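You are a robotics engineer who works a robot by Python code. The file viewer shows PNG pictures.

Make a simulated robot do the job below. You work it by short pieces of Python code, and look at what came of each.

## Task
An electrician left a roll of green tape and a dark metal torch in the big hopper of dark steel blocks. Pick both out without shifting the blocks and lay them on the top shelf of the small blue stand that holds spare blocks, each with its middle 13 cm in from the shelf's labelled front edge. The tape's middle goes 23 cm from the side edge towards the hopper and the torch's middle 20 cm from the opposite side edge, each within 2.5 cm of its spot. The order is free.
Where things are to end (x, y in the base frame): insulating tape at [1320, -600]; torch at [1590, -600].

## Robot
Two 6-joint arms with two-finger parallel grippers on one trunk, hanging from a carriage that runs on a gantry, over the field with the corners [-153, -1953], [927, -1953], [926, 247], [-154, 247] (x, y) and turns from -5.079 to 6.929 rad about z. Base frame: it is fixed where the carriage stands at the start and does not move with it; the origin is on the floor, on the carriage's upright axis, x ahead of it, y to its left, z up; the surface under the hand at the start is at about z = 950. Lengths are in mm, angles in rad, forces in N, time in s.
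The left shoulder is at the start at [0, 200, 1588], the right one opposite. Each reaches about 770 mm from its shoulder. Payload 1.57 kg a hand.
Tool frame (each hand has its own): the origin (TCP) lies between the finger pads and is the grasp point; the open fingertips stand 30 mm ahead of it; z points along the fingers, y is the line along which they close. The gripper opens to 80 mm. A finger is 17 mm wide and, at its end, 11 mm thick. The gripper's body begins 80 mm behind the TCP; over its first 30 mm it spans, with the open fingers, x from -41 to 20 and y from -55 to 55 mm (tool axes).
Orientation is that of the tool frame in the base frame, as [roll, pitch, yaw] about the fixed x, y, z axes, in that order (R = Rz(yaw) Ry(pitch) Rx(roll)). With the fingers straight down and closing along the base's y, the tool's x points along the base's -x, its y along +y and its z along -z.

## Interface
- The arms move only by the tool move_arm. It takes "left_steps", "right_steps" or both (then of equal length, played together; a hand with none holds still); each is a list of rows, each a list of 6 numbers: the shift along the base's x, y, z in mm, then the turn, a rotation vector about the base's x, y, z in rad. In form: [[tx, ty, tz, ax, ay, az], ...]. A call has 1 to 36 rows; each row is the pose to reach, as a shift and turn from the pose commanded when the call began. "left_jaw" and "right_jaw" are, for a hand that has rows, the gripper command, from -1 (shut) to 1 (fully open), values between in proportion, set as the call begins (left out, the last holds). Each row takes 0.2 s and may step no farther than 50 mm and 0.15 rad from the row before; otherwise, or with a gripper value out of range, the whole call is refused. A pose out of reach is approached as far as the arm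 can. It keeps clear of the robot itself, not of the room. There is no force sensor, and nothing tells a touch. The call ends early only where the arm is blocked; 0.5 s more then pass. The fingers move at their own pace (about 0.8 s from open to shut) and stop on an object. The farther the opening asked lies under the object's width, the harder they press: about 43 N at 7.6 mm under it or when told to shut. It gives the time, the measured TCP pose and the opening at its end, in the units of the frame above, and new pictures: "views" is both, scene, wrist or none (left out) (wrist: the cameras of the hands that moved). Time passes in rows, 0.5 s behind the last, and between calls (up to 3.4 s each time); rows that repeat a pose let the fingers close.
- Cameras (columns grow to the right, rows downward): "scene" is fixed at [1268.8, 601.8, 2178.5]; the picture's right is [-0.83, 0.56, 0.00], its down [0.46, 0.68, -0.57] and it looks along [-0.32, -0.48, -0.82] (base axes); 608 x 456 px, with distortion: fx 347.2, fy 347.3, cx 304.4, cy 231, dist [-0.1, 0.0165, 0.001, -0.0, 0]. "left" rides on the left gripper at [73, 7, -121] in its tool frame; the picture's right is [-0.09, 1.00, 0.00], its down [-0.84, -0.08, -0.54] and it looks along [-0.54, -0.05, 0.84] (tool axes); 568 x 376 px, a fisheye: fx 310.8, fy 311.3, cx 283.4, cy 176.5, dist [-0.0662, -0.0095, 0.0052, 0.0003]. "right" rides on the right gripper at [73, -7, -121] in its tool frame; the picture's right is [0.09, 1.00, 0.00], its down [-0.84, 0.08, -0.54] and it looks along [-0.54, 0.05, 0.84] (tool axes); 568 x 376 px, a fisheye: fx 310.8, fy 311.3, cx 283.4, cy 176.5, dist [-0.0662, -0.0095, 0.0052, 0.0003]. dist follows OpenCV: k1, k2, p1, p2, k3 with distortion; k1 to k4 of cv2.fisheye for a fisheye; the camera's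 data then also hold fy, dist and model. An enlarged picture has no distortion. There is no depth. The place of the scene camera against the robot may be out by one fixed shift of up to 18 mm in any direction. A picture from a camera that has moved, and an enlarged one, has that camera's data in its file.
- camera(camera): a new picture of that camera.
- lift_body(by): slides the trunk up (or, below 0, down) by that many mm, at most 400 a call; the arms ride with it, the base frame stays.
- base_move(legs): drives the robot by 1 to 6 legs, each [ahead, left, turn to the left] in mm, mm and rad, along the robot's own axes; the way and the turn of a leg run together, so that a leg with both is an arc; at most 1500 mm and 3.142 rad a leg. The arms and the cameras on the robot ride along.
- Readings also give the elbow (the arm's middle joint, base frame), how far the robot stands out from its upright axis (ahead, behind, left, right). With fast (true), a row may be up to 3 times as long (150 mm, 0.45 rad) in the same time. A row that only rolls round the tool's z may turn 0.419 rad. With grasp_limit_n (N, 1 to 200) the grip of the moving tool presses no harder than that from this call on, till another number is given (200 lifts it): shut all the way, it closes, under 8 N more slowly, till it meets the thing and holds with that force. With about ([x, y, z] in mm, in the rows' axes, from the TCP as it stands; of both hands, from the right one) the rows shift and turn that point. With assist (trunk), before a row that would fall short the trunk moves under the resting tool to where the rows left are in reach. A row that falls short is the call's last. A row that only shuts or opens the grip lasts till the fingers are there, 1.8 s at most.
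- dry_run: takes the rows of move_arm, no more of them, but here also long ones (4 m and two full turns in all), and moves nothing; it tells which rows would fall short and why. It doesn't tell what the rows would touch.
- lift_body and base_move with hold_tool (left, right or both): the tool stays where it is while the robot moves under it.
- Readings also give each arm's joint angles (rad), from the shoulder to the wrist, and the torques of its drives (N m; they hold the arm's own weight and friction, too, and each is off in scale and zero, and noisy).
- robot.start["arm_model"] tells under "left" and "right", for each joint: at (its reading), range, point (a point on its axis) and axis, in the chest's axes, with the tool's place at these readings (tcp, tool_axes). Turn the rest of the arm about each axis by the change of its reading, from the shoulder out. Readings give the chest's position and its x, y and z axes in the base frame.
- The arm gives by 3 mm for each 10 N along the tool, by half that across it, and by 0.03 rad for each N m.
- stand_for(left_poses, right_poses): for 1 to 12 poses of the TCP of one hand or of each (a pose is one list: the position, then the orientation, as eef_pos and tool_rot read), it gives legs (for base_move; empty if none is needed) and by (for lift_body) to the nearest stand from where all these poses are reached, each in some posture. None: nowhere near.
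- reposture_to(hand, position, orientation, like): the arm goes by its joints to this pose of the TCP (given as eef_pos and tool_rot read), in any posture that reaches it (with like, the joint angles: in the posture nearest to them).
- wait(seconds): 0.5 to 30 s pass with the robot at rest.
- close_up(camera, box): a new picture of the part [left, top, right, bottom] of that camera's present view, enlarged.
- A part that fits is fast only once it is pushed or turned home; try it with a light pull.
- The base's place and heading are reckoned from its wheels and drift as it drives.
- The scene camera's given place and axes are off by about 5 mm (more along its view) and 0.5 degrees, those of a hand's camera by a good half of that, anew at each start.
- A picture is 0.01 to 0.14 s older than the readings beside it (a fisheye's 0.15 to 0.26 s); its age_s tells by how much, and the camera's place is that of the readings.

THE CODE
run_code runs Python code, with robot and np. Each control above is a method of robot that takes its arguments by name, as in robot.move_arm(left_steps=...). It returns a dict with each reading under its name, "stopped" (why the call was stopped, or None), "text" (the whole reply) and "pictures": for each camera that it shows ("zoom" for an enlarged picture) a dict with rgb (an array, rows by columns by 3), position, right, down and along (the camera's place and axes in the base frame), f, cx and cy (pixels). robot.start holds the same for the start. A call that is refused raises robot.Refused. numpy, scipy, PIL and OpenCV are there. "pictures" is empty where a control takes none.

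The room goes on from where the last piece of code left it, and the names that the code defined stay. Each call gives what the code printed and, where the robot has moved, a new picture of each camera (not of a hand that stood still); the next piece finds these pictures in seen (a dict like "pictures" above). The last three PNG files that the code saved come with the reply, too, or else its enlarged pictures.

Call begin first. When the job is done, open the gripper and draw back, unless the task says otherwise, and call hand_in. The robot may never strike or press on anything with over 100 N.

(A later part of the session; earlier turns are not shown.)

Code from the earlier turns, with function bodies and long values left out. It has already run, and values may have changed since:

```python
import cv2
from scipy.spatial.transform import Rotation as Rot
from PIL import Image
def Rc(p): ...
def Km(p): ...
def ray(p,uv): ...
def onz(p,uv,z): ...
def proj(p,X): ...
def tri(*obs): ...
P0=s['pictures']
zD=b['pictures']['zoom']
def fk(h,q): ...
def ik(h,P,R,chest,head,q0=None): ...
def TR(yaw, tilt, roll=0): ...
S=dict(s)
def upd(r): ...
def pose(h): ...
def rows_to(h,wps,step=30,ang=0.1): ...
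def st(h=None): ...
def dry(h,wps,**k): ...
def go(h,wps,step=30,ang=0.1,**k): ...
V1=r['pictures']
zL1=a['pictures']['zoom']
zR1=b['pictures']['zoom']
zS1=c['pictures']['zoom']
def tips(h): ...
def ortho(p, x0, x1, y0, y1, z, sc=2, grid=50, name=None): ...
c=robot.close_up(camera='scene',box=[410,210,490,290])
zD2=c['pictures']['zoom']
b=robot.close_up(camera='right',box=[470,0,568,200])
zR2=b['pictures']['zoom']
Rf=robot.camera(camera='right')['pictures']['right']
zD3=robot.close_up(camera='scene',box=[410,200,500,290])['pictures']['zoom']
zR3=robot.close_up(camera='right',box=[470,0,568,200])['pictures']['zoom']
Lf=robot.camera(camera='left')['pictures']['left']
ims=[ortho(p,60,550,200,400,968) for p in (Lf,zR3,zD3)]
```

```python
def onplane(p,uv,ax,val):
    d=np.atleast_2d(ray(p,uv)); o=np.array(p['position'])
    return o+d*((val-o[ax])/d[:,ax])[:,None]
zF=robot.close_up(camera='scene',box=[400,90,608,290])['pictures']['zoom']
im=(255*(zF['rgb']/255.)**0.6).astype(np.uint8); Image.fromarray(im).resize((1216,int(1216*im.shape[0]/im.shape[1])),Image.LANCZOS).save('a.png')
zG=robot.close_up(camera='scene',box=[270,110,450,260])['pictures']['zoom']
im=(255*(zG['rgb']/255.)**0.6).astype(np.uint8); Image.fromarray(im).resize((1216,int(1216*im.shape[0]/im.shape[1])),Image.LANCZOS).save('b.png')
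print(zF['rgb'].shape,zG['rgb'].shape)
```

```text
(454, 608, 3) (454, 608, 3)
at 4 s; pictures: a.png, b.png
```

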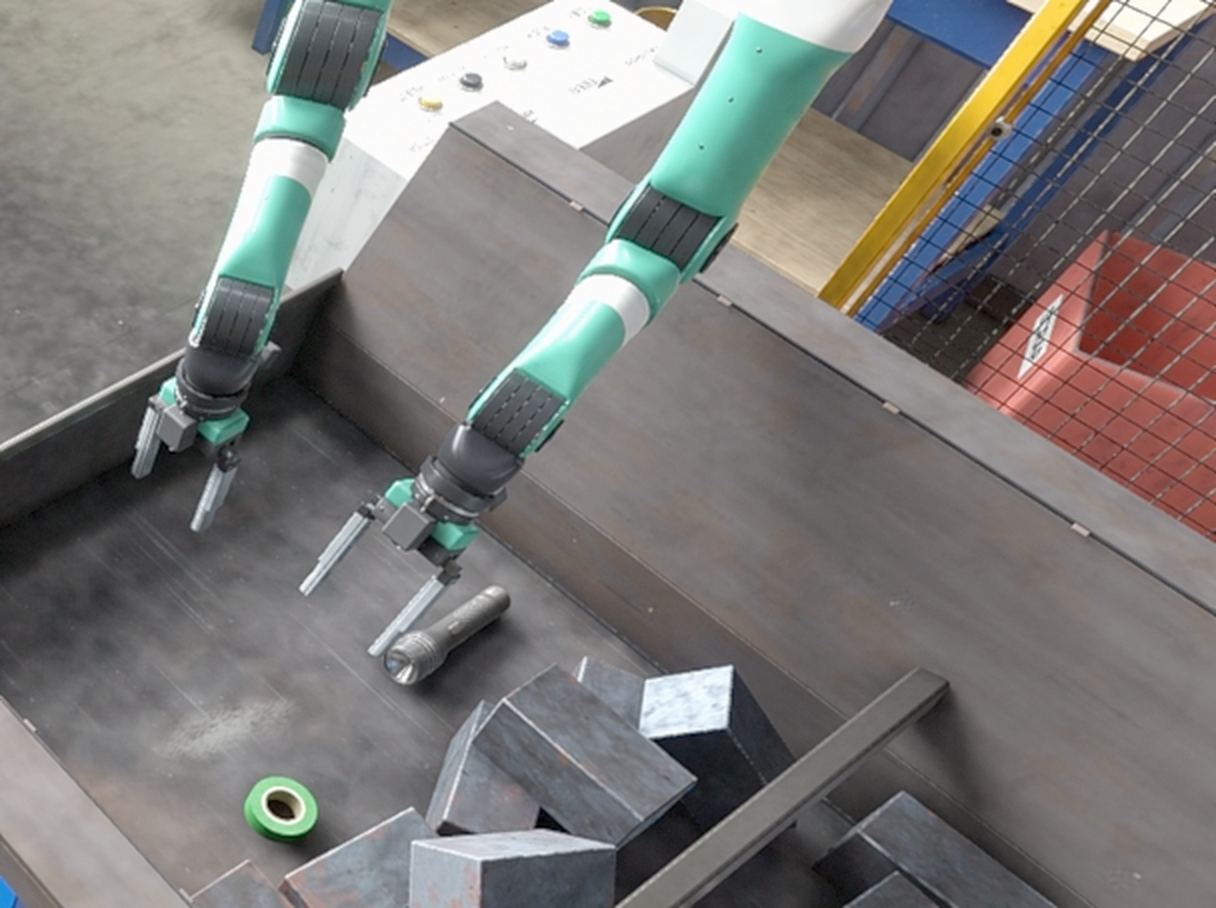

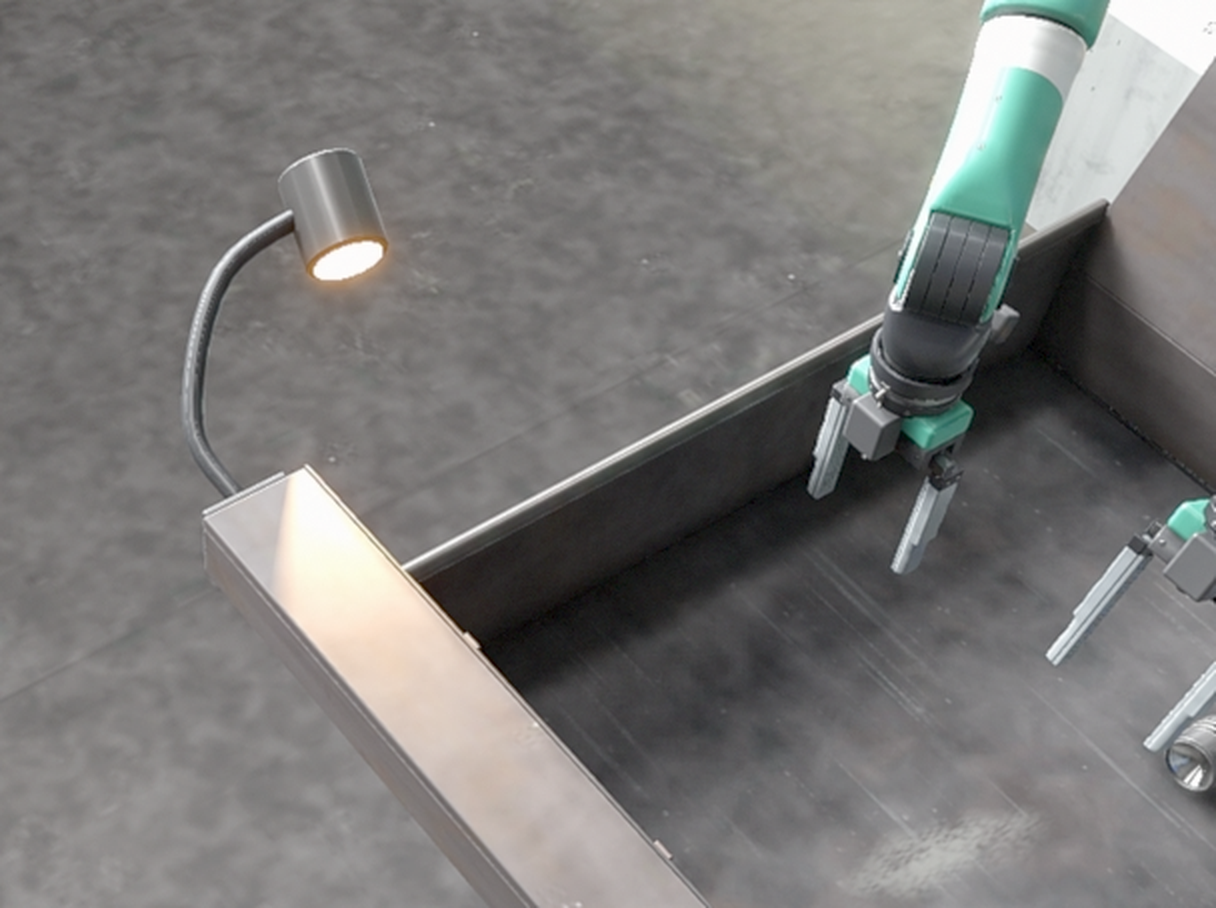

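```python
h=lambda L:[(u/2,v/2) for u,v in L]
c0=onz(zF,h([(291,373),(660,668)]),950); print('floor back edge',c0)
print('floor end edge',onz(zG,h([(1030,348),(500,645)]),950))
ye=c0[0,1]
print('end wall pts',onplane(zF,h([(320,322),(340,272),(450,123),(497,101)]),1,ye))
print('front rim',onplane(zG,h([(305,466),(204,514),(405,570)]),1,ye))
for y in (-100,-150,-200,-250): print('lamp',y,onplane(zG,h([(345,260),(320,160),(190,400),(232,490)]),1,y).round().tolist())
print('bar',onplane(zF,h([(920,668),(950,683)]),1,598))
for z in (1050,1100,1150,1200): print('bar',z,onz(zF,h([(920,668),(620,905)]),z).round().tolist())
# block corners
print(tri((zD3,(326,349)),(V1['left'],(466,131))), tri((zD3,(326,349)),(zR1,(358,29))))
print(tri((zD3,(412,223)),(V1['left'],(476,11))), tri((zD3,(412,223)),(zR2,(472,438))))
print(tri((zD3,(133,411)),(zR1,(229,115))))
print('bar end',tri((zR1,(425,272)),(P0['scene'],(455,340))))
```

```text
floor back edge [[ 27.944 -84.515 950.   ]
 [ 27.106 432.335 950.   ]]
floor end edge [[ 30.32  -86.954 950.   ]
 [596.659 -85.228 950.   ]]
end wall pts [[  11.786  -84.515 1022.766]
 [  14.525  -84.515 1098.156]
 [ -76.215  -84.515 1254.598]
 [-152.366  -84.515 1251.941]]
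front rim [[ 781.823  -84.515 1261.878]
 [ 854.273  -84.515 1264.244]
 [ 696.732  -84.515 1106.687]]
lamp -100 [[746.0, -100.0, 1395.0], [765.0, -100.0, 1473.0], [851.0, -100.0, 1344.0], [825.0, -100.0, 1253.0]]
lamp -150 [[709.0, -150.0, 1340.0], [730.0, -150.0, 1423.0], [821.0, -150.0, 1285.0], [793.0, -150.0, 1187.0]]
lamp -200 [[672.0, -200.0, 1284.0], [694.0, -200.0, 1373.0], [792.0, -200.0, 1226.0], [761.0, -200.0, 1121.0]]
lamp -250 [[635.0, -250.0, 1228.0], [658.0, -250.0, 1323.0], [762.0, -250.0, 1166.0], [730.0, -250.0, 1055.0]]
bar [[ 990.102  598.    1944.722]
 [1990.784  598.    2780.826]]
bar 1050 [[-77.0, 583.0, 1050.0], [365.0, 580.0, 1050.0]]
bar 1100 [[-17.0, 584.0, 1100.0], [405.0, 581.0, 1100.0]]
bar 1150 [[43.0, 585.0, 1150.0], [445.0, 582.0, 1150.0]]
bar 1200 [[102.0, 586.0, 1200.0], [486.0, 583.0, 1200.0]]
(array([382.73 , 406.259, 973.222]), [2.0, 2.0]) (array([396.401, 398.976, 972.086]), [12.5, 12.5])
(array([245.801, 362.448, 987.136]), [4.4, 4.4]) (array([256.547, 358.892, 976.955]), [18.8, 18.8])
(array([552.12 , 353.831, 966.637]), [4.1, 4.1])
bar end (array([ 677.018,  589.915, 1078.877]), [3.7, 3.7])
at 4 s; pictures: none, as the robot has not moved
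```

```python
def show(h,P,R,C,head,q0=None):
    q,e=ik(h,P,R,np.array(C,float),head,q0); a,b,pts=fk(h,q); Z=Rot.from_euler('z',head).as_matrix()
    W=pts@Z.T+C
    print(h,np.round(P),'err',e,'q',q.round(2),'elbow',W[3].round(),'fore',W[4].round(),'wrist',W[5].round(),'cam',(np.array(P)+R@[73,0,-121]).round())
    return q
C=[150,0,1633]
for P,t in (([380+150,150,1220],1.0),([420+150,150,1220],1.0),([450+150,150,1250],1.1),([420+150,150,1200],.9)):
    show('left',P,TR(0,t),C,0)
C=[340,-60,1633];H=np.pi/2
for z in (982,1050,1080):
    show('left',[165,292,z],TR(np.pi,.25),C,H,[0,.3,0,.9,0,-.6,-1.5])
    show('right',[475,335,z],TR(H,.1),C,H)
C=[927,-600,1380];H=-np.pi/2
for cz in (1300,1350,1400,1450):
  for z in (835,900):
    show('left',[1605,-600,z],TR(0,.25),[927,-600,cz],H)
```

```text
left [ 530  150 1220] err 0.0 q [-0.25 -0.24  0.    2.   -0.3  -0.79  0.35] elbow [ 111.  210. 1331.] fore [ 189.  190. 1312.] wrist [ 341.  150. 1342.] cam [ 389.  150. 1224.]
left [ 570  150 1220] err 0.0 q [-0.21 -0.11  0.    1.88 -0.25 -0.79  0.29] elbow [ 149.  200. 1328.] fore [ 227.  183. 1310.] wrist [ 381.  150. 1342.] cam [ 429.  150. 1224.]
left [ 600  150 1250] err 0.0 q [-0.2  -0.05  0.    1.86 -0.26 -0.74  0.29] elbow [ 168.  196. 1329.] fore [ 247.  180. 1314.] wrist [ 399.  150. 1352.] cam [ 459.  150. 1240.]
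left [ 570  150 1200] err 0.0 q [-0.2  -0.07  0.    1.83 -0.2  -0.88  0.26] elbow [ 161.  197. 1329.] fore [ 240.  181. 1310.] wrist [ 394.  150. 1340.] cam [ 430.  150. 1218.]
left [165 292 982] err 19.2 q [-0.22  0.58  0.    0.25 -0.31 -0.88  1.99] elbow [ 183.  129. 1397.] fore [ 190.  161. 1322.] wrist [ 215.  276. 1214.] cam [ 266.  292. 1081.]
right [475 335 982] err 26.0 q [-0.17  0.6   0.    0.25 -0.02 -0.72  0.19] elbow [ 506.  137. 1403.] fore [ 500.  171. 1328.] wrist [ 479.  290. 1223.] cam [ 475.  250. 1095.]
left [ 165  292 1050] err 22.2 q [-0.23  0.77  0.    0.03 -0.32 -0.93  2.01] elbow [ 194.  170. 1440.] fore [ 201.  200. 1364.] wrist [ 227.  313. 1253.] cam [ 266.  292. 1149.]
right [ 475  335 1050] err 17.4 q [-0.17  0.64  0.    0.4  -0.02 -0.96  0.18] elbow [ 504.  145. 1410.] fore [ 496.  192. 1343.] wrist [ 472.  328. 1262.] cam [ 475.  250. 1163.]
left [ 165  292 1080] err 41.7 q [-0.22  0.81  0.    0.03 -0.31 -0.96  1.99] elbow [ 194.  176. 1448.] fore [ 202.  209. 1373.] wrist [ 228.  325. 1266.] cam [ 266.  292. 1179.]
right [ 475  335 1080] err 33.3 q [-0.17  0.86  0.    0.03 -0.02 -0.85  0.19] elbow [ 497.  187. 1460.] fore [ 490.  224. 1386.] wrist [ 469.  346. 1286.] cam [ 475.  250. 1193.]
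left [1605 -600  835] err 43.2 q [ 1.57  1.05  0.    0.03 -0.   -0.91  0.  ] elbow [1406. -600. 1178.] fore [1457. -600. 1113.] wrist [1598. -600. 1038.] cam [1504. -600.  934.]
left [1605 -600  900] err 73.6 q [ 1.57  1.13  0.    0.03 -0.   -0.96  0.  ] elbow [1415. -600. 1202.] fore [1471. -600. 1141.] wrist [1618. -600. 1079.] cam [1504. -600.  999.]
left [1605 -600  835] err 21.8 q [ 1.57  0.79  0.    0.39 -0.   -0.96  0.  ] elbow [1365. -600. 1161.] fore [1423. -600. 1102.] wrist [1571. -600. 1041.] cam [1504. -600.  934.]
left [1605 -600  900] err 49.3 q [ 1.57  1.08  0.    0.03 -0.   -0.95  0.  ] elbow [1409. -600. 1236.] fore [1462. -600. 1173.] wrist [1605. -600. 1102.] cam [1504. -600.  999.]
left [1605 -600  835] err 4.3 q [ 1.57  0.77  0.    0.25 -0.   -0.77  0.  ] elbow [1362. -600. 1206.] fore [1409. -600. 1138.] wrist [1545. -600. 1055.] cam [1504. -600.  934.]
left [1605 -600  900] err 30.1 q [ 1.57  0.86  0.    0.31 -0.   -0.96  0.  ] elbow [1378. -600. 1228.] fore [1434. -600. 1168.] wrist [1581. -600. 1105.] cam [1504. -600.  999.]
left [1605 -600  835] err 35.3 q [ 1.57  0.69  0.    0.25 -0.   -0.65  0.  ] elbow [1346. -600. 1238.] fore [1387. -600. 1167.] wrist [1517. -600. 1073.] cam [1504. -600.  934.]
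left [1605 -600  900] err 0.0 q [ 1.57  0.68  0.    0.52 -0.   -0.94  0.  ] elbow [1343. -600. 1235.] fore [1401. -600. 1177.] wrist [1549. -600. 1118.] cam [1504. -600.  999.]
at 4 s; pictures: none, as the robot has not moved
```

```python
H=np.pi/2
for C in ([380,30,1633],[400,80,1633],[400,50,1600]):
  print(C)
  for z in (982,1030,1070):
    show('left',[165,292,z],TR(np.pi,.38),C,H,[0,.3,0,.9,0,-.6,1.5])
  for z in (982,1030,1070):
    show('right',[475,335,z],TR(H,.25),C,H)
H=-np.pi/2
for cz in (1340,1370,1400):
  for z in (835,880,920):
    show('left',[1605,-600,z],TR(0,.38),[927,-600,cz],H)
```

```text
[380, 30, 1633]
left [165 292 982] err 19.9 q [-0.26  0.37  0.    0.41 -0.47 -0.96  2.14] elbow [ 216.  166. 1363.] fore [ 224.  195. 1286.] wrist [ 253.  304. 1173.] cam [ 278.  292. 1067.]
left [ 165  292 1030] err 53.3 q [-0.28  0.61  0.    0.03 -0.51 -0.91  2.23] elbow [ 236.  223. 1404.] fore [ 241.  241. 1324.] wrist [ 267.  334. 1196.] cam [ 278.  292. 1115.]
left [ 165  292 1070] err 81.8 q [-0.27  0.65  0.    0.03 -0.5  -0.96  2.2 ] elbow [ 236.  233. 1413.] fore [ 242.  254. 1333.] wrist [ 269.  352. 1210.] cam [ 278.  292. 1155.]
right [475 335 982] err 0.0 q [-0.4   0.15  0.    0.94 -0.13 -0.86  0.47] elbow [ 550.  101. 1338.] fore [ 530.  149. 1274.] wrist [ 475.  279. 1200.] cam [ 475.  234. 1081.]
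right [ 475  335 1030] err 25.8 q [-0.39  0.06  0.    1.18 -0.11 -0.96  0.44] elbow [ 560.   78. 1333.] fore [ 537.  133. 1277.] wrist [ 480.  273. 1225.] cam [ 475.  234. 1129.]
right [ 475  335 1070] err 56.6 q [-0.38 -0.02  0.    1.33 -0.11 -0.96  0.42] elbow [ 569.   56. 1330.] fore [ 545.  116. 1278.] wrist [ 488.  260. 1238.] cam [ 475.  234. 1169.]
[400, 80, 1633]
left [165 292 982] err 37.5 q [-0.19  0.09  0.    0.77 -0.46 -0.96  2.04] elbow [ 212.  140. 1335.] fore [ 219.  175. 1260.] wrist [ 242.  294. 1156.] cam [ 278.  292. 1067.]
left [ 165  292 1030] err 78.4 q [-0.08 -0.14  0.    1.19 -0.42 -0.96  1.84] elbow [ 200.   71. 1328.] fore [ 203.  120. 1262.] wrist [ 214.  258. 1183.] cam [ 278.  292. 1115.]
left [ 165  292 1070] err 104.6 q [ 0.02 -0.31  0.    1.5  -0.38 -0.96  1.69] elbow [ 201.   19. 1334.] fore [ 200.   76. 1275.] wrist [ 198.  225. 1215.] cam [ 278.  292. 1155.]
right [475 335 982] err 0.0 q [-0.56  0.01  0.    1.12 -0.17 -0.92  0.64] elbow [ 580.  111. 1330.] fore [ 552.  157. 1268.] wrist [ 475.  279. 1200.] cam [ 475.  234. 1081.]
right [ 475  335 1030] err 31.8 q [-0.54 -0.08  0.    1.32 -0.15 -0.96  0.6 ] elbow [ 595.   88. 1328.] fore [ 564.  139. 1272.] wrist [ 486.  269. 1221.] cam [ 475.  234. 1129.]
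right [ 475  335 1070] err 60.2 q [-0.52 -0.17  0.    1.49 -0.14 -0.96  0.57] elbow [ 609.   64. 1329.] fore [ 576.  120. 1278.] wrist [ 499.  254. 1238.] cam [ 475.  234. 1169.]
[400, 50, 1600]
left [165 292 982] err 57.1 q [-0.23  0.45  0.    0.27 -0.5  -0.96  2.15] elbow [ 236.  207. 1341.] fore [ 242.  231. 1263.] wrist [ 265.  334. 1143.] cam [ 278.  292. 1067.]
left [ 165  292 1030] err 102.2 q [-0.04 -0.12  0.    1.26 -0.41 -0.96  1.77] elbow [ 200.   46. 1295.] fore [ 202.  100. 1233.] wrist [ 207.  244. 1165.] cam [ 278.  292. 1115.]
left [ 165  292 1070] err 127.8 q [ 0.04 -0.3   0.    1.56 -0.37 -0.96  1.64] elbow [ 203.   -6. 1301.] fore [ 200.   56. 1246.] wrist [ 194.  208. 1198.] cam [ 278.  292. 1155.]
right [475 335 982] err 16.9 q [-0.49  0.05  0.    1.16 -0.14 -0.96  0.56] elbow [ 577.   92. 1299.] fore [ 549.  144. 1241.] wrist [ 479.  276. 1185.] cam [ 475.  234. 1081.]
right [ 475  335 1030] err 53.9 q [-0.47 -0.05  0.    1.35 -0.13 -0.96  0.52] elbow [ 591.   67. 1296.] fore [ 561.  124. 1244.] wrist [ 491.  261. 1201.] cam [ 475.  234. 1129.]
right [ 475  335 1070] err 82.0 q [-0.46 -0.14  0.    1.52 -0.12 -0.96  0.5 ] elbow [ 603.   43. 1295.] fore [ 573.  103. 1249.] wrist [ 503.  244. 1219.] cam [ 475.  234. 1169.]
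left [1605 -600  835] err 31.8 q [ 1.57  0.54  0.    0.82 -0.   -0.96  0.  ] elbow [1312. -600. 1098.] fore [1379. -600. 1050.] wrist [1535. -600. 1017.] cam [1492. -600.  920.]
left [1605 -600  880] err 65.2 q [ 1.57  0.74  0.    0.58 -0.   -0.96  0.  ] elbow [1355. -600. 1139.] fore [1420. -600. 1088.] wrist [1575. -600. 1048.] cam [1492. -600.  965.]
left [1605 -600  920] err 80.6 q [ 1.57  1.11  0.    0.03 -0.   -0.9   0.  ] elbow [1413. -600. 1236.] fore [1468. -600. 1174.] wrist [1613. -600. 1108.] cam [1492. -600. 1005.]
left [1605 -600  835] err 8.4 q [ 1.57  0.51  0.    0.84 -0.   -0.96  0.  ] elbow [1303. -600. 1121.] fore [1369. -600. 1072.] wrist [1525. -600. 1037.] cam [1492. -600.  920.]
left [1605 -600  880] err 43.3 q [ 1.57  0.57  0.    0.8  -0.   -0.96  0.  ] elbow [1318. -600. 1133.] fore [1385. -600. 1085.] wrist [1542. -600. 1053.] cam [1492. -600.  965.]
left [1605 -600  920] err 71.0 q [ 1.57  0.89  0.    0.36 -0.   -0.96  0.  ] elbow [1383. -600. 1205.] fore [1444. -600. 1150.] wrist [1596. -600. 1100.] cam [1492. -600. 1005.]
left [1605 -600  835] err 0.0 q [ 1.57  0.55  0.    0.65 -0.   -0.82  0.  ] elbow [1314. -600. 1160.] fore [1372. -600. 1102.] wrist [1522. -600. 1044.] cam [1492. -600.  920.]
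left [1605 -600  880] err 20.1 q [ 1.57  0.52  0.    0.83 -0.   -0.96  0.  ] elbow [1307. -600. 1154.] fore [1373. -600. 1106.] wrist [1530. -600. 1072.] cam [1492. -600.  965.]
left [1605 -600  920] err 50.8 q [ 1.57  0.6   0.    0.77 -0.   -0.96  0.  ] elbow [1324. -600. 1168.] fore [1391. -600. 1120.] wrist [1548. -600. 1088.] cam [1492. -600. 1005.]
at 4 s; pictures: none, as the robot has not moved
```

```python
H=np.radians(135)
for C in ([540,200,1633],[580,200,1633],[600,230,1633]):
  print(C)
  for z,t in ((982,.42),(1010,.45),(1040,.55),(1070,.68)):
    show('left',[160,292,z],TR(np.pi,t),C,H,[0,.3,0,.9,0,-.6,0])
H=np.pi/2
for C in ([275,-20,1633],[275,-60,1633]):
  print(C)
  for z,t in ((982,.2),(1010,.2),(1040,.3),(1070,.45)):
    show('right',[475,335,z],TR(H,t),C,H)
H=-np.pi/2
for cz in (1390,1410):
  for z,t in ((835,.42),(870,.42),(900,.55)):
    show('left',[1610,-600,z],TR(0,t),[927,-600,cz],H)
```

```text
[540, 200, 1633]
left [160 292 982] err 0.0 q [-0.22  0.22  0.    0.78 -0.49 -0.82  1.32] elbow [ 347.  141. 1344.] fore [ 323.  179. 1275.] wrist [ 252.  292. 1187.] cam [ 276.  292. 1063.]
left [ 160  292 1010] err 1.9 q [-0.24  0.12  0.    1.03 -0.47 -0.96  1.26] elbow [ 362.  119. 1337.] fore [ 333.  166. 1276.] wrist [ 258.  291. 1211.] cam [ 278.  292. 1087.]
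left [ 160  292 1040] err 18.4 q [-0.28  0.05  0.    1.15 -0.58 -0.96  1.33] elbow [ 375.  102. 1332.] fore [ 347.  153. 1274.] wrist [ 274.  283. 1217.] cam [ 285.  292. 1105.]
left [ 160  292 1070] err 31.3 q [-0.32 -0.03  0.    1.28 -0.72 -0.96  1.41] elbow [ 387.   82. 1329.] fore [ 360.  136. 1274.] wrist [ 291.  272. 1224.] cam [ 293.  292. 1118.]
[580, 200, 1633]
left [160 292 982] err 0.0 q [-0.11  0.35  0.    0.54 -0.52 -0.69  1.27] elbow [ 353.  165. 1361.] fore [ 330.  195. 1287.] wrist [ 252.  292. 1187.] cam [ 276.  292. 1063.]
left [ 160  292 1010] err 0.0 q [-0.13  0.22  0.    0.91 -0.46 -0.89  1.16] elbow [ 379.  136. 1344.] fore [ 346.  178. 1282.] wrist [ 258.  292. 1213.] cam [ 278.  292. 1087.]
left [ 160  292 1040] err 5.1 q [-0.17  0.13  0.    1.11 -0.55 -0.96  1.21] elbow [ 398.  117. 1337.] fore [ 363.  166. 1280.] wrist [ 277.  290. 1227.] cam [ 285.  292. 1105.]
left [ 160  292 1070] err 16.0 q [-0.22  0.05  0.    1.23 -0.69 -0.96  1.31] elbow [ 413.  100. 1332.] fore [ 379.  153. 1279.] wrist [ 298.  283. 1233.] cam [ 293.  292. 1118.]
[600, 230, 1633]
left [160 292 982] err 0.0 q [ 0.01  0.29  0.    0.65 -0.47 -0.69  1.1 ] elbow [ 373.  173. 1353.] fore [ 344.  202. 1282.] wrist [ 252.  292. 1187.] cam [ 276.  292. 1063.]
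left [ 160  292 1010] err 0.0 q [-0.01  0.18  0.    0.97 -0.42 -0.86  1.02] elbow [ 399.  150. 1341.] fore [ 360.  189. 1279.] wrist [ 258.  292. 1213.] cam [ 278.  292. 1087.]
left [ 160  292 1040] err 0.0 q [-0.06  0.08  0.    1.19 -0.5  -0.94  1.07] elbow [ 420.  132. 1334.] fore [ 379.  178. 1280.] wrist [ 278.  292. 1232.] cam [ 285.  292. 1105.]
left [ 160  292 1070] err 4.6 q [-0.12  0.    0.    1.32 -0.64 -0.96  1.18] elbow [ 437.  116. 1330.] fore [ 397.  167. 1280.] wrist [ 301.  289. 1241.] cam [ 293.  292. 1118.]
[275, -20, 1633]
right [475 335 982] err 0.0 q [ 0.    0.33  0.    0.67  0.   -0.8  -0.  ] elbow [ 475.  111. 1358.] fore [ 475.  156. 1289.] wrist [ 475.  290. 1203.] cam [ 475.  239. 1086.]
right [ 475  335 1010] err 6.1 q [ 0.    0.25  0.    0.92  0.   -0.96 -0.  ] elbow [ 475.   88. 1348.] fore [ 475.  144. 1288.] wrist [ 475.  291. 1225.] cam [ 475.  239. 1114.]
right [ 475  335 1040] err 16.9 q [ 0.    0.11  0.    1.18  0.   -0.96 -0.  ] elbow [ 475.   48. 1336.] fore [ 475.  111. 1283.] wrist [ 475.  265. 1239.] cam [ 475.  230. 1134.]
right [ 475  335 1070] err 9.4 q [ 0.   -0.03  0.    1.46  0.   -0.96 -0.  ] elbow [ 475.    5. 1329.] fore [ 475.   75. 1286.] wrist [ 475.  233. 1264.] cam [ 475.  217. 1147.]
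[275, -60, 1633]
right [475 335 982] err 12.1 q [ 0.    0.57  0.    0.25  0.   -0.61 -0.  ] elbow [ 475.  131. 1396.] fore [ 475.  163. 1320.] wrist [ 475.  280. 1211.] cam [ 475.  239. 1086.]
right [ 475  335 1010] err 0.0 q [ 0.    0.45  0.    0.61  0.   -0.86 -0.  ] elbow [ 475.  102. 1375.] fore [ 475.  151. 1309.] wrist [ 475.  290. 1231.] cam [ 475.  239. 1114.]
right [ 475  335 1040] err 6.6 q [ 0.    0.27  0.    1.    0.   -0.96 -0.  ] elbow [ 475.   54. 1350.] fore [ 475.  116. 1296.] wrist [ 475.  269. 1249.] cam [ 475.  230. 1134.]
right [ 475  335 1070] err 5.0 q [ 0.    0.12  0.    1.3   0.   -0.96 -0.  ] elbow [ 475.    8. 1336.] fore [ 475.   78. 1292.] wrist [ 475.  236. 1268.] cam [ 475.  217. 1147.]
left [1610 -600  835] err 0.0 q [ 1.57  0.51  0.    0.76 -0.   -0.85  0.  ] elbow [1304. -600. 1142.] fore [1366. -600. 1088.] wrist [1518. -600. 1040.] cam [1494. -600.  916.]
left [1610 -600  870] err 13.8 q [ 1.57  0.48  0.    0.91 -0.   -0.96  0.  ] elbow [1296. -600. 1137.] fore [1365. -600. 1091.] wrist [1522. -600. 1063.] cam [1494. -600.  951.]
left [1610 -600  900] err 17.1 q [ 1.57  0.33  0.    1.21 -0.   -0.96  0.  ] elbow [1258. -600. 1115.] fore [1332. -600. 1080.] wrist [1492. -600. 1075.] cam [1485. -600.  965.]
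left [1610 -600  835] err 0.0 q [ 1.57  0.6   0.    0.49 -0.   -0.67  0.  ] elbow [1326. -600. 1179.] fore [1377. -600. 1115.] wrist [1518. -600. 1040.] cam [1494. -600.  916.]
left [1610 -600  870] err 0.0 q [ 1.57  0.47  0.    0.89 -0.   -0.95  0.  ] elbow [1295. -600. 1156.] fore [1362. -600. 1108.] wrist [1518. -600. 1075.] cam [1494. -600.  951.]
left [1610 -600  900] err 2.6 q [ 1.57  0.34  0.    1.17 -0.   -0.96  0.  ] elbow [1259. -600. 1136.] fore [1333. -600. 1098.] wrist [1492. -600. 1089.] cam [1485. -600.  965.]
at 4 s; pictures: none, as the robot has not moved
```

```python
r=upd(robot.base_move(legs=[[150,0,0]])); st()
def both(wl,wr,step=30,ang=0.1,run=True,**k):
    a=rows_to('left',wl,step,ang); b=rows_to('right',wr,step,ang)
    n=max(len(a),len(b)); a+= [a[-1]]*(n-len(a)); b+=[b[-1]]*(n-len(b))
    if not run:
        print(robot.dry_run(left_steps=a,right_steps=b)['text']); return
    r=upd(robot.move_arm(left_steps=a,right_steps=b,**k)); st(); return r
wl=[([520,210,1120],TR(0,.78)),([570,170,1225],TR(0,1.05))]
wr=[([540,10,1110],TR(0.2,.55)),([570,0,1225],TR(0.1,1.05)),([570,-130,1225],TR(0,1.05))]
both(wl,wr,run=False)
```

```text
left [447.7, 240.2, 1050.4] [3.139, 0.475, 3.138] w 79.9 q [0.206, -0.187, 0.0, 1.559, 0.115, -0.909, -0.257] elb [128.5, 194.7, 1328.4] tq [-0.48, 3.16, -0.51, 4.29, 0.13, 0.49, 0.01]
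right [484.0, 22.8, 1044.7] [3.142, 0.0, 3.14] w 79.9 q [-0.586, 0.74, 0.0, 0.22, 0.0, -0.96, 0.586] elb [339.4, -74.0, 1431.2] tq [-0.77, 9.67, -0.05, 5.11, -0.01, -0.05, 0.03]
t 5.6 base [149.0, -1.3, 0.0] chest [149.2, -0.8, 1632.5] stopped None
right hand would fall short: row 1, 2, 3, 4, 5, 6, 7, 8, 9, 10, 11, 12, 13, 14, 15, 16, 17 (row 1: joint 3 at its end (1 is at the shoulder); short by 11.0 mm and 0.07 rad; another posture of the arm reaches the last pose; with assist the robot looks for a place from which the rows are in reach)
at 6 s; pictures: scene, right, left
```

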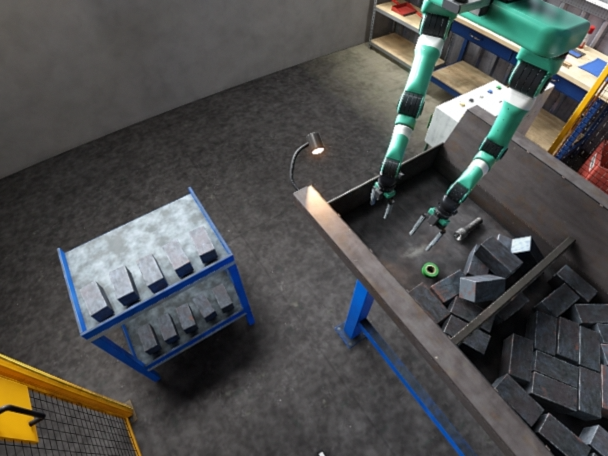

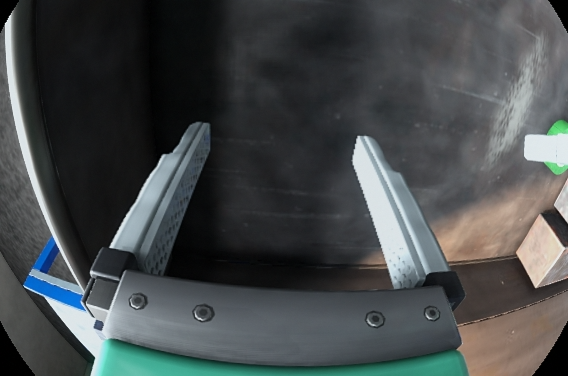

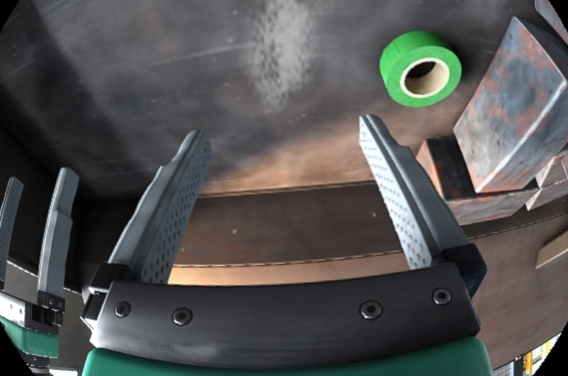

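```python
L2=seen['left']; R2=seen['right']
zL2=robot.close_up(camera='left',box=[360,10,490,130])['pictures']['zoom']
def chest():
    return np.array(S['chest position'],float), S['robot x, y, heading'][2]
def fkw(h,q):
    C,H=chest(); Z=Rot.from_euler('z',H).as_matrix(); p,R,pts=fk(h,q)
    return Z@p+C, Z@R, pts@Z.T+C
def ikw(h,P,R,q0=None):
    C,H=chest(); return ik(h,P,R,C,H,S[h+'_joint angles'] if q0 is None else q0)
def jpath(h,qs,n=8):
    qa=np.array(S[h+'_joint angles'],float); w=[]
    for q in qs:
        for i in range(1,n+1):
            p,R,_=fkw(h,qa+(np.array(q)-qa)*i/n); w.append((p,R))
        qa=np.array(q)
    return w
qr1,e1=ikw('right',[540,0,1150],TR(0.3,.8),[-.5,.2,0,1.2,0,-.8,.3])
qr2,e2=ikw('right',[570,-130,1225],TR(0.1,1.05),qr1)
print(qr1,e1,qr2,e2)
wr=jpath('right',[qr1,qr2],7)
for p,R in wr: print(p.round(),R[:,2].round(2))
both(wl,wr,step=45,ang=.14,run=False)
ortho(zL2,400,600,280,450,969,sc=4,grid=20,name='a.png');
```

```text
[-0.573  0.04   0.     1.569 -0.262 -0.845  0.369] 0.0 [-0.221 -0.126  0.     1.877 -0.161 -0.71   0.183] 0.0
[ 503.   26. 1041.] [ 0.11  0.04 -0.99]
[ 519.   27. 1043.] [ 0.21  0.07 -0.97]
[ 531.   26. 1052.] [ 0.32  0.1  -0.94]
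[ 539.   23. 1068.] [ 0.42  0.14 -0.9 ]
[ 543.   18. 1089.] [ 0.51  0.16 -0.84]
[ 544.   10. 1117.] [ 0.6   0.19 -0.77]
[ 540.   -0. 1150.] [ 0.69  0.21 -0.7 ]
[ 548.  -18. 1159.] [ 0.71  0.2  -0.67]
[ 554.  -35. 1169.] [ 0.74  0.19 -0.65]
[ 560.  -54. 1179.] [ 0.77  0.18 -0.62]
[ 564.  -73. 1190.] [ 0.79  0.16 -0.59]
[ 567.  -92. 1201.] [ 0.82  0.14 -0.56]
[ 569. -111. 1213.] [ 0.84  0.11 -0.53]
[ 570. -130. 1225.] [ 0.86  0.09 -0.5 ]
every row is in reach
at 6 s; pictures: scene, a.png
```

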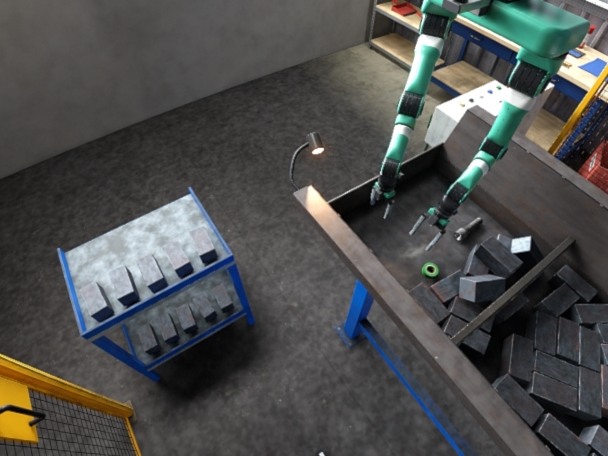

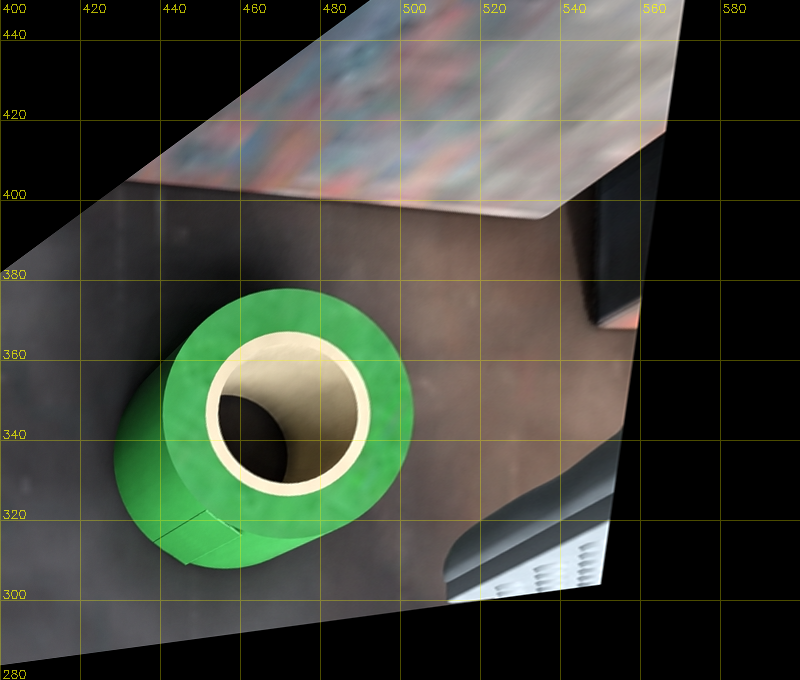

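```python
r=both(wl,wr,step=45,ang=.14,views='both'); V3=r['pictures']
```

```text
left [568.0, 169.1, 1223.7] [-3.139, 1.051, -3.134] w 79.9 q [-0.136, -0.147, 0.0, 1.888, -0.19, -0.703, 0.218] elb [138.7, 203.5, 1325.2] tq [-0.74, 4.68, -0.39, 4.92, -0.16, 0.83, 0.06]
right [569.8, -131.8, 1226.0] [3.14, 1.051, -3.04] w 79.9 q [-0.211, -0.129, 0.0, 1.878, -0.145, -0.707, 0.166] elb [142.0, -200.2, 1329.8] tq [-0.85, 3.95, 0.0, 7.61, -0.19, 0.89, 0.01]
t 9.0 base [149.4, -1.3, 0.0] chest [149.6, -0.8, 1632.9] stopped None
at 9 s; pictures: scene, right, left
```

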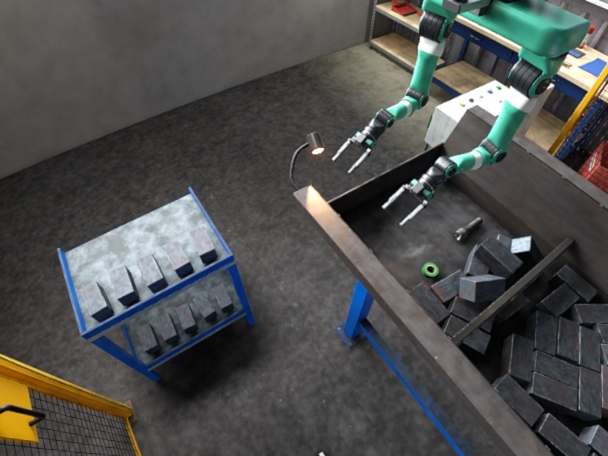

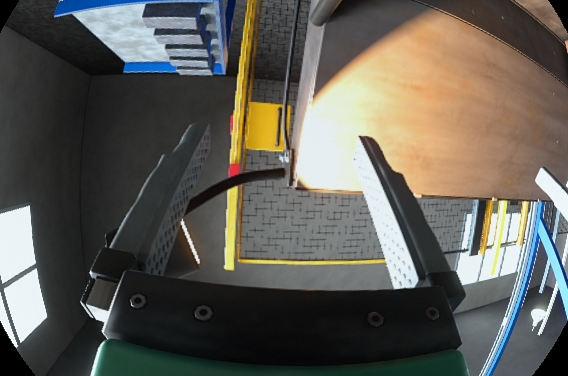

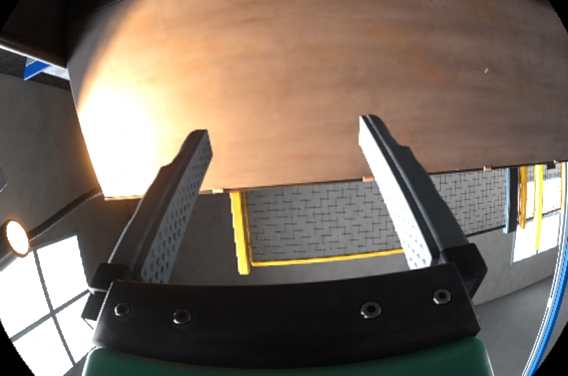

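```python
Lc=seen['left'];Rcam=seen['right']
print('lamp lens',tri((Lc,(17,237)),(zG,(173,130)),(Rcam,(190,243))))
print('rim corner',tri((Lc,(104,197)),(zG,(152.5,233)),(Rcam,(296,188))))
print('neck',tri((Rcam,(283,173)),(zG,(116,245))))
# tall blocks
for z in (1050,1100,1150): print(z,onz(zF,h([(555,663),(497,700),(732,665),(412,840),(540,828)]),z).round().tolist())
print(tri((V1['left'],(527,135)),(zF,(248.5,350))), tri((V1['left'],(530,76)),(zD3,(412,223))))
```

```text
lamp lens (array([ 675.243, -191.142, 1290.468]), [5.2, 2.3, 5.3])
rim corner (array([ 778.321,  -86.745, 1251.144]), [4.6, 4.7, 2.8])
neck (array([ 820.595,  -99.759, 1241.957]), [6.6, 6.6])
1050 [[206.0, 387.0, 1050.0], [286.0, 384.0, 1050.0], [68.0, 482.0, 1050.0], [465.0, 439.0, 1050.0], [362.0, 494.0, 1050.0]]
1100 [[253.0, 396.0, 1100.0], [329.0, 394.0, 1100.0], [122.0, 487.0, 1100.0], [500.0, 447.0, 1100.0], [402.0, 499.0, 1100.0]]
1150 [[300.0, 406.0, 1150.0], [373.0, 403.0, 1150.0], [175.0, 493.0, 1150.0], [536.0, 454.0, 1150.0], [442.0, 504.0, 1150.0]]
(array([ 285.989,  382.299, 1048.212]), [2.2, 2.2]) (array([ 265.609,  377.082, 1022.806]), [7.5, 7.5])
at 9 s; pictures: none, as the robot has not moved
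```

```python
def leg_to(x,y,head=None,H=None,P=None):
    bx,by,bh=S['robot x, y, heading']
    if P is not None: bx,by=P
    if H is not None: bh=H
    d=Rot.from_euler('z',-bh).apply([x-bx,y-by,0]); return [float(d[0]),float(d[1]),0.]
def turn_to(H):
    r=upd(robot.base_move(legs=[[0,0,float(H-S['robot x, y, heading'][2])]])); print(S['robot x, y, heading'],S['stopped']); return r
def drive_to(x,y,**k):
    r=upd(robot.base_move(legs=[leg_to(x,y)],**k)); print(S['robot x, y, heading'],S['stopped']); return r
turn_to(np.radians(60))
if not S['stopped']: drive_to(272,-25)
if not S['stopped']: turn_to(np.pi/2)
st()
```

```text
[152.7, -2.3, 1.067] None
[269.4, -24.3, 1.061] None
[265.2, -22.2, 1.567] None
left [98.0, 396.5, 1223.4] [-3.139, 1.05, -1.565] w 79.9 q [-0.136, -0.147, 0.0, 1.888, -0.19, -0.703, 0.218] elb [66.4, -33.4, 1329.7] tq [-1.13, 4.89, -0.5, 4.83, -0.16, 0.81, 0.05]
right [398.7, 397.5, 1226.5] [-3.141, 1.05, -1.471] w 79.9 q [-0.213, -0.129, 0.0, 1.878, -0.148, -0.707, 0.169] elb [469.4, -27.5, 1329.5] tq [-0.23, 4.04, 0.05, 7.94, 0.03, 0.89, -0.04]
t 15.3 base [265.2, -22.2, 1.567] chest [266.1, -22.3, 1634.0] stopped None
at 15 s; pictures: scene, right, left
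```

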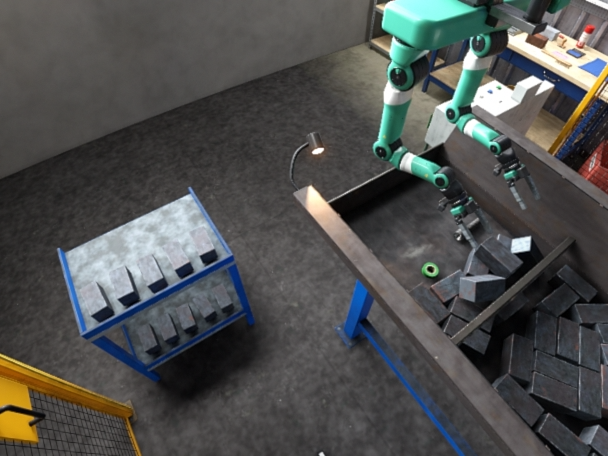

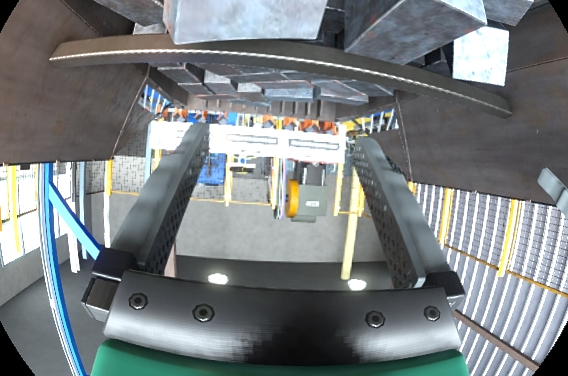

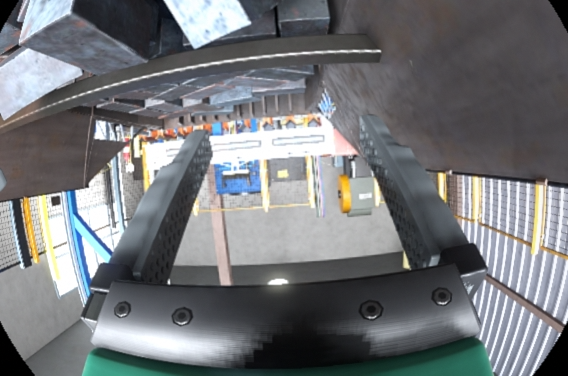

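```python
H=np.pi/2
w=[([460,340,1165],TR(H,.95)),([472,325,1075],TR(H,.55))]
for P,R in w: print(ikw('right',P,R))
d=dry('right',w)
if 'every row' in d['text']: r=go('right',w)
```

```text
(array([-0.035, -0.289,  0.   ,  1.839, -0.046, -0.601,  0.056]), 0.0)
(array([ 0.023, -0.105,  0.   ,  1.551,  0.018, -0.896, -0.035]), 0.0)
every row is in reach
right [472.5, 325.3, 1074.0] [3.137, 0.55, -1.568] w 79.9 q [0.028, -0.106, 0.0, 1.55, 0.028, -0.894, -0.045] elb [469.2, -20.8, 1328.0] tq [-0.36, 4.49, -0.03, 7.17, 0.1, 0.38, -0.01]
t 17.4 base [265.2, -22.2, 1.567] chest [266.1, -22.3, 1634.0] stopped None
at 17 s; pictures: scene, right
```

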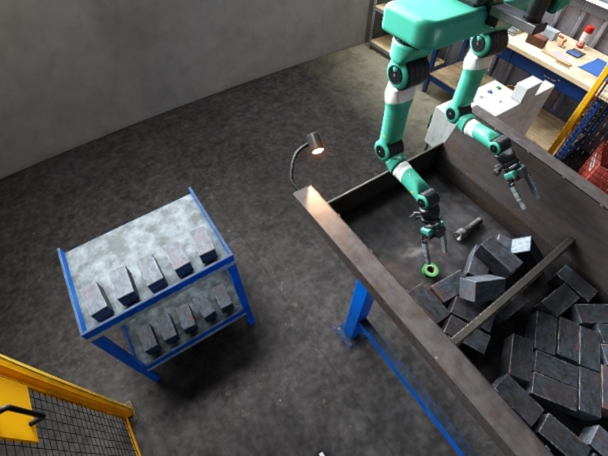

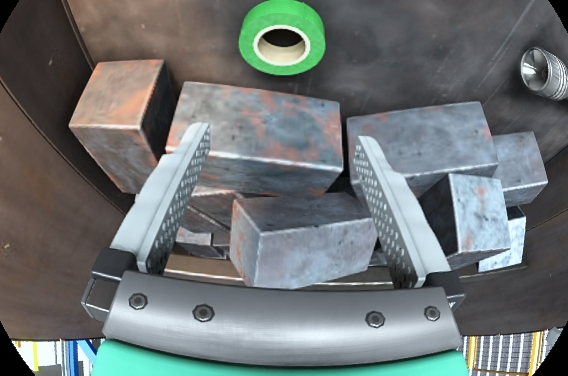

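```python
def tape_fit(p,z,c0,name=None,sc=4,W=55):
    im=ortho(p,c0[0]-W,c0[0]+W,c0[1]-W,c0[1]+W,z,sc=sc,grid=0)
    hsv=cv2.cvtColor(im,cv2.COLOR_RGB2HSV).astype(int)
    g=((hsv[...,0]>40)&(hsv[...,0]<85)&(hsv[...,1]>70)&(hsv[...,2]>40)).astype(np.uint8)
    g=cv2.morphologyEx(g,cv2.MORPH_CLOSE,np.ones((3,3),np.uint8))
    cs,hi=cv2.findContours(g,cv2.RETR_CCOMP,cv2.CHAIN_APPROX_NONE)
    holes=[c for c,k in zip(cs,hi[0]) if k[3]>=0]
    if name: Image.fromarray(im).save(name)
    if not holes: return None
    c=max(holes,key=cv2.contourArea); (u,v),(a,b),an=cv2.fitEllipse(c)
    return np.array([c0[0]-W+u/sc,c0[1]+W-v/sc,z]),round(a/sc,1),round(b/sc,1)
zR4=robot.close_up(camera='right',box=[225,0,340,85])['pictures']['zoom']
print(tape_fit(zR4,969,(472,345)), tape_fit(zL2,969,(472,345)))
w=[([472,338,1030],TR(H,.34))]
print(ikw('right',*w[0]))
r=go('right',w,step=20)
robot.wait(seconds=.5)
zR5=robot.close_up(camera='right',box=[205,0,360,150])['pictures']['zoom']
for z in (963,966,969,972): print(z,tape_fit(zR4,z,(472,345)),tape_fit(zR5,z,(472,345)),tape_fit(zL2,z,(472,345)))
```

```text
(array([477.349, 342.968, 969.   ]), 40.0, 40.4) (array([471.874, 346.65 , 969.   ]), 41.3, 41.4)
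(array([ 0.018,  0.117,  0.   ,  1.183,  0.009, -0.96 , -0.026]), 0.1)
right [471.1, 338.9, 1028.9] [-3.137, 0.343, -1.57] w 79.9 q [0.01, 0.12, 0.0, 1.178, 0.0, -0.956, -0.012] elb [466.2, 45.8, 1337.3] tq [-0.28, 6.13, 0.01, 6.16, 0.08, 0.2, -0.01]
t 18.6 base [265.2, -22.3, 1.567] chest [266.1, -22.4, 1634.0] stopped None
963 (array([477.231, 348.045, 963.   ]), 41.4, 41.8) (array([476.018, 351.068, 963.   ]), 42.4, 42.4) (array([477.389, 350.444, 963.   ]), 42.9, 43.0)
966 (array([477.284, 345.505, 966.   ]), 40.7, 41.1) (array([476.05 , 348.735, 966.   ]), 41.5, 41.6) (array([474.631, 348.555, 966.   ]), 42.1, 42.2)
969 (array([477.349, 342.968, 969.   ]), 40.0, 40.4) (array([476.095, 346.395, 969.   ]), 40.7, 40.8) (array([471.874, 346.65 , 969.   ]), 41.3, 41.4)
972 (array([477.405, 340.42 , 972.   ]), 39.3, 39.7) (array([476.129, 344.057, 972.   ]), 39.9, 40.0) (array([469.112, 344.755, 972.   ]), 40.5, 40.7)
at 19 s; pictures: scene, right, 041_zoom.png, 044_zoom.png
```

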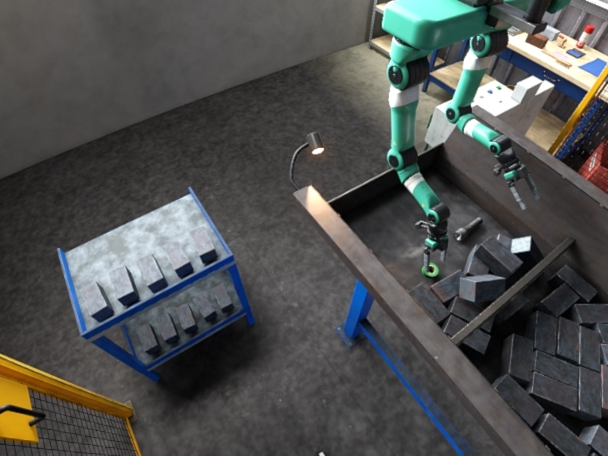

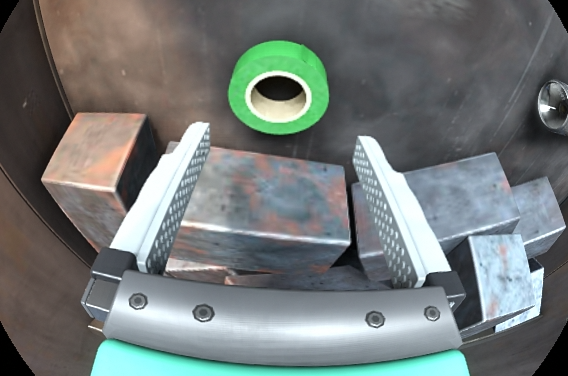

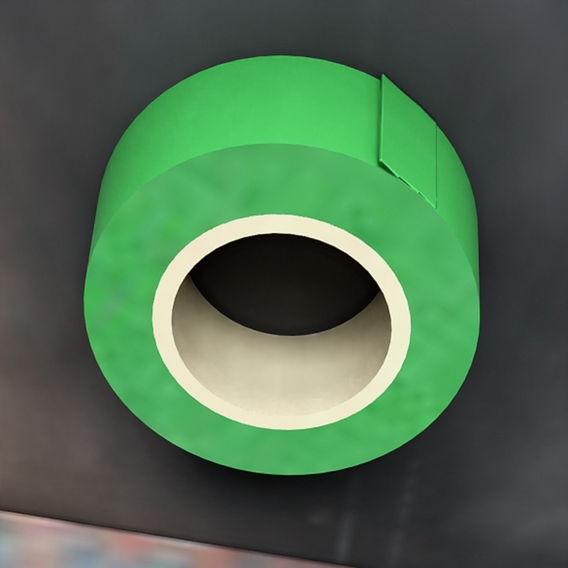

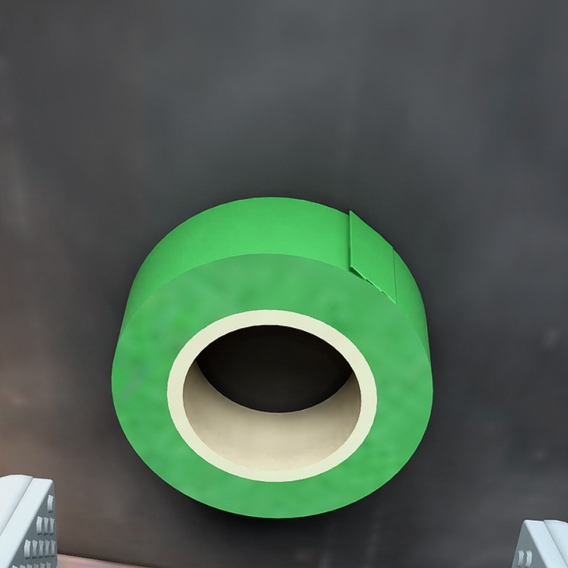

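```python
w=[([476,341,1002],TR(H,.22))]
print(ikw('right',*w[0]))
r=go('right',w,step=10)
upd(robot.wait(seconds=.5)); st('right')
zR6=robot.close_up(camera='right',box=[175,30,395,220])['pictures']['zoom']
for z in (966,969,972): print(z,tape_fit(zR6,z,(472,345)))
zS=robot.close_up(camera='scene',box=[395,235,465,295])['pictures']['zoom']
```

```text
(array([ 0.029,  0.285,  0.   ,  0.841,  0.009, -0.907, -0.037]), 0.0)
right [476.8, 339.2, 1004.2] [3.138, 0.221, -1.572] w 79.9 q [0.03, 0.272, 0.0, 0.873, 0.012, -0.925, -0.037] elb [469.9, 94.4, 1351.4] tq [-0.37, 7.34, -0.07, 5.49, 0.15, 0.04, -0.04]
t 20.1 base [265.2, -22.2, 1.567] chest [266.1, -22.4, 1634.0] stopped None
right [476.7, 339.3, 1004.3] [3.138, 0.219, -1.572] w 79.9 q [0.03, 0.272, 0.0, 0.873, 0.012, -0.925, -0.037] elb [469.9, 94.4, 1351.4] tq [-0.63, 6.92, 0.13, 5.92, -0.03, 0.13, 0.01]
t 20.6 base [265.2, -22.2, 1.567] chest [266.1, -22.3, 1634.0] stopped None
966 (array([476.066, 348.268, 966.   ]), 41.5, 41.6)
969 (array([476.224, 345.981, 969.   ]), 40.6, 40.7)
972 (array([476.37, 343.69, 972.  ]), 39.8, 39.8)
at 21 s; pictures: scene, right, 048_zoom.png, 049_zoom.png
```

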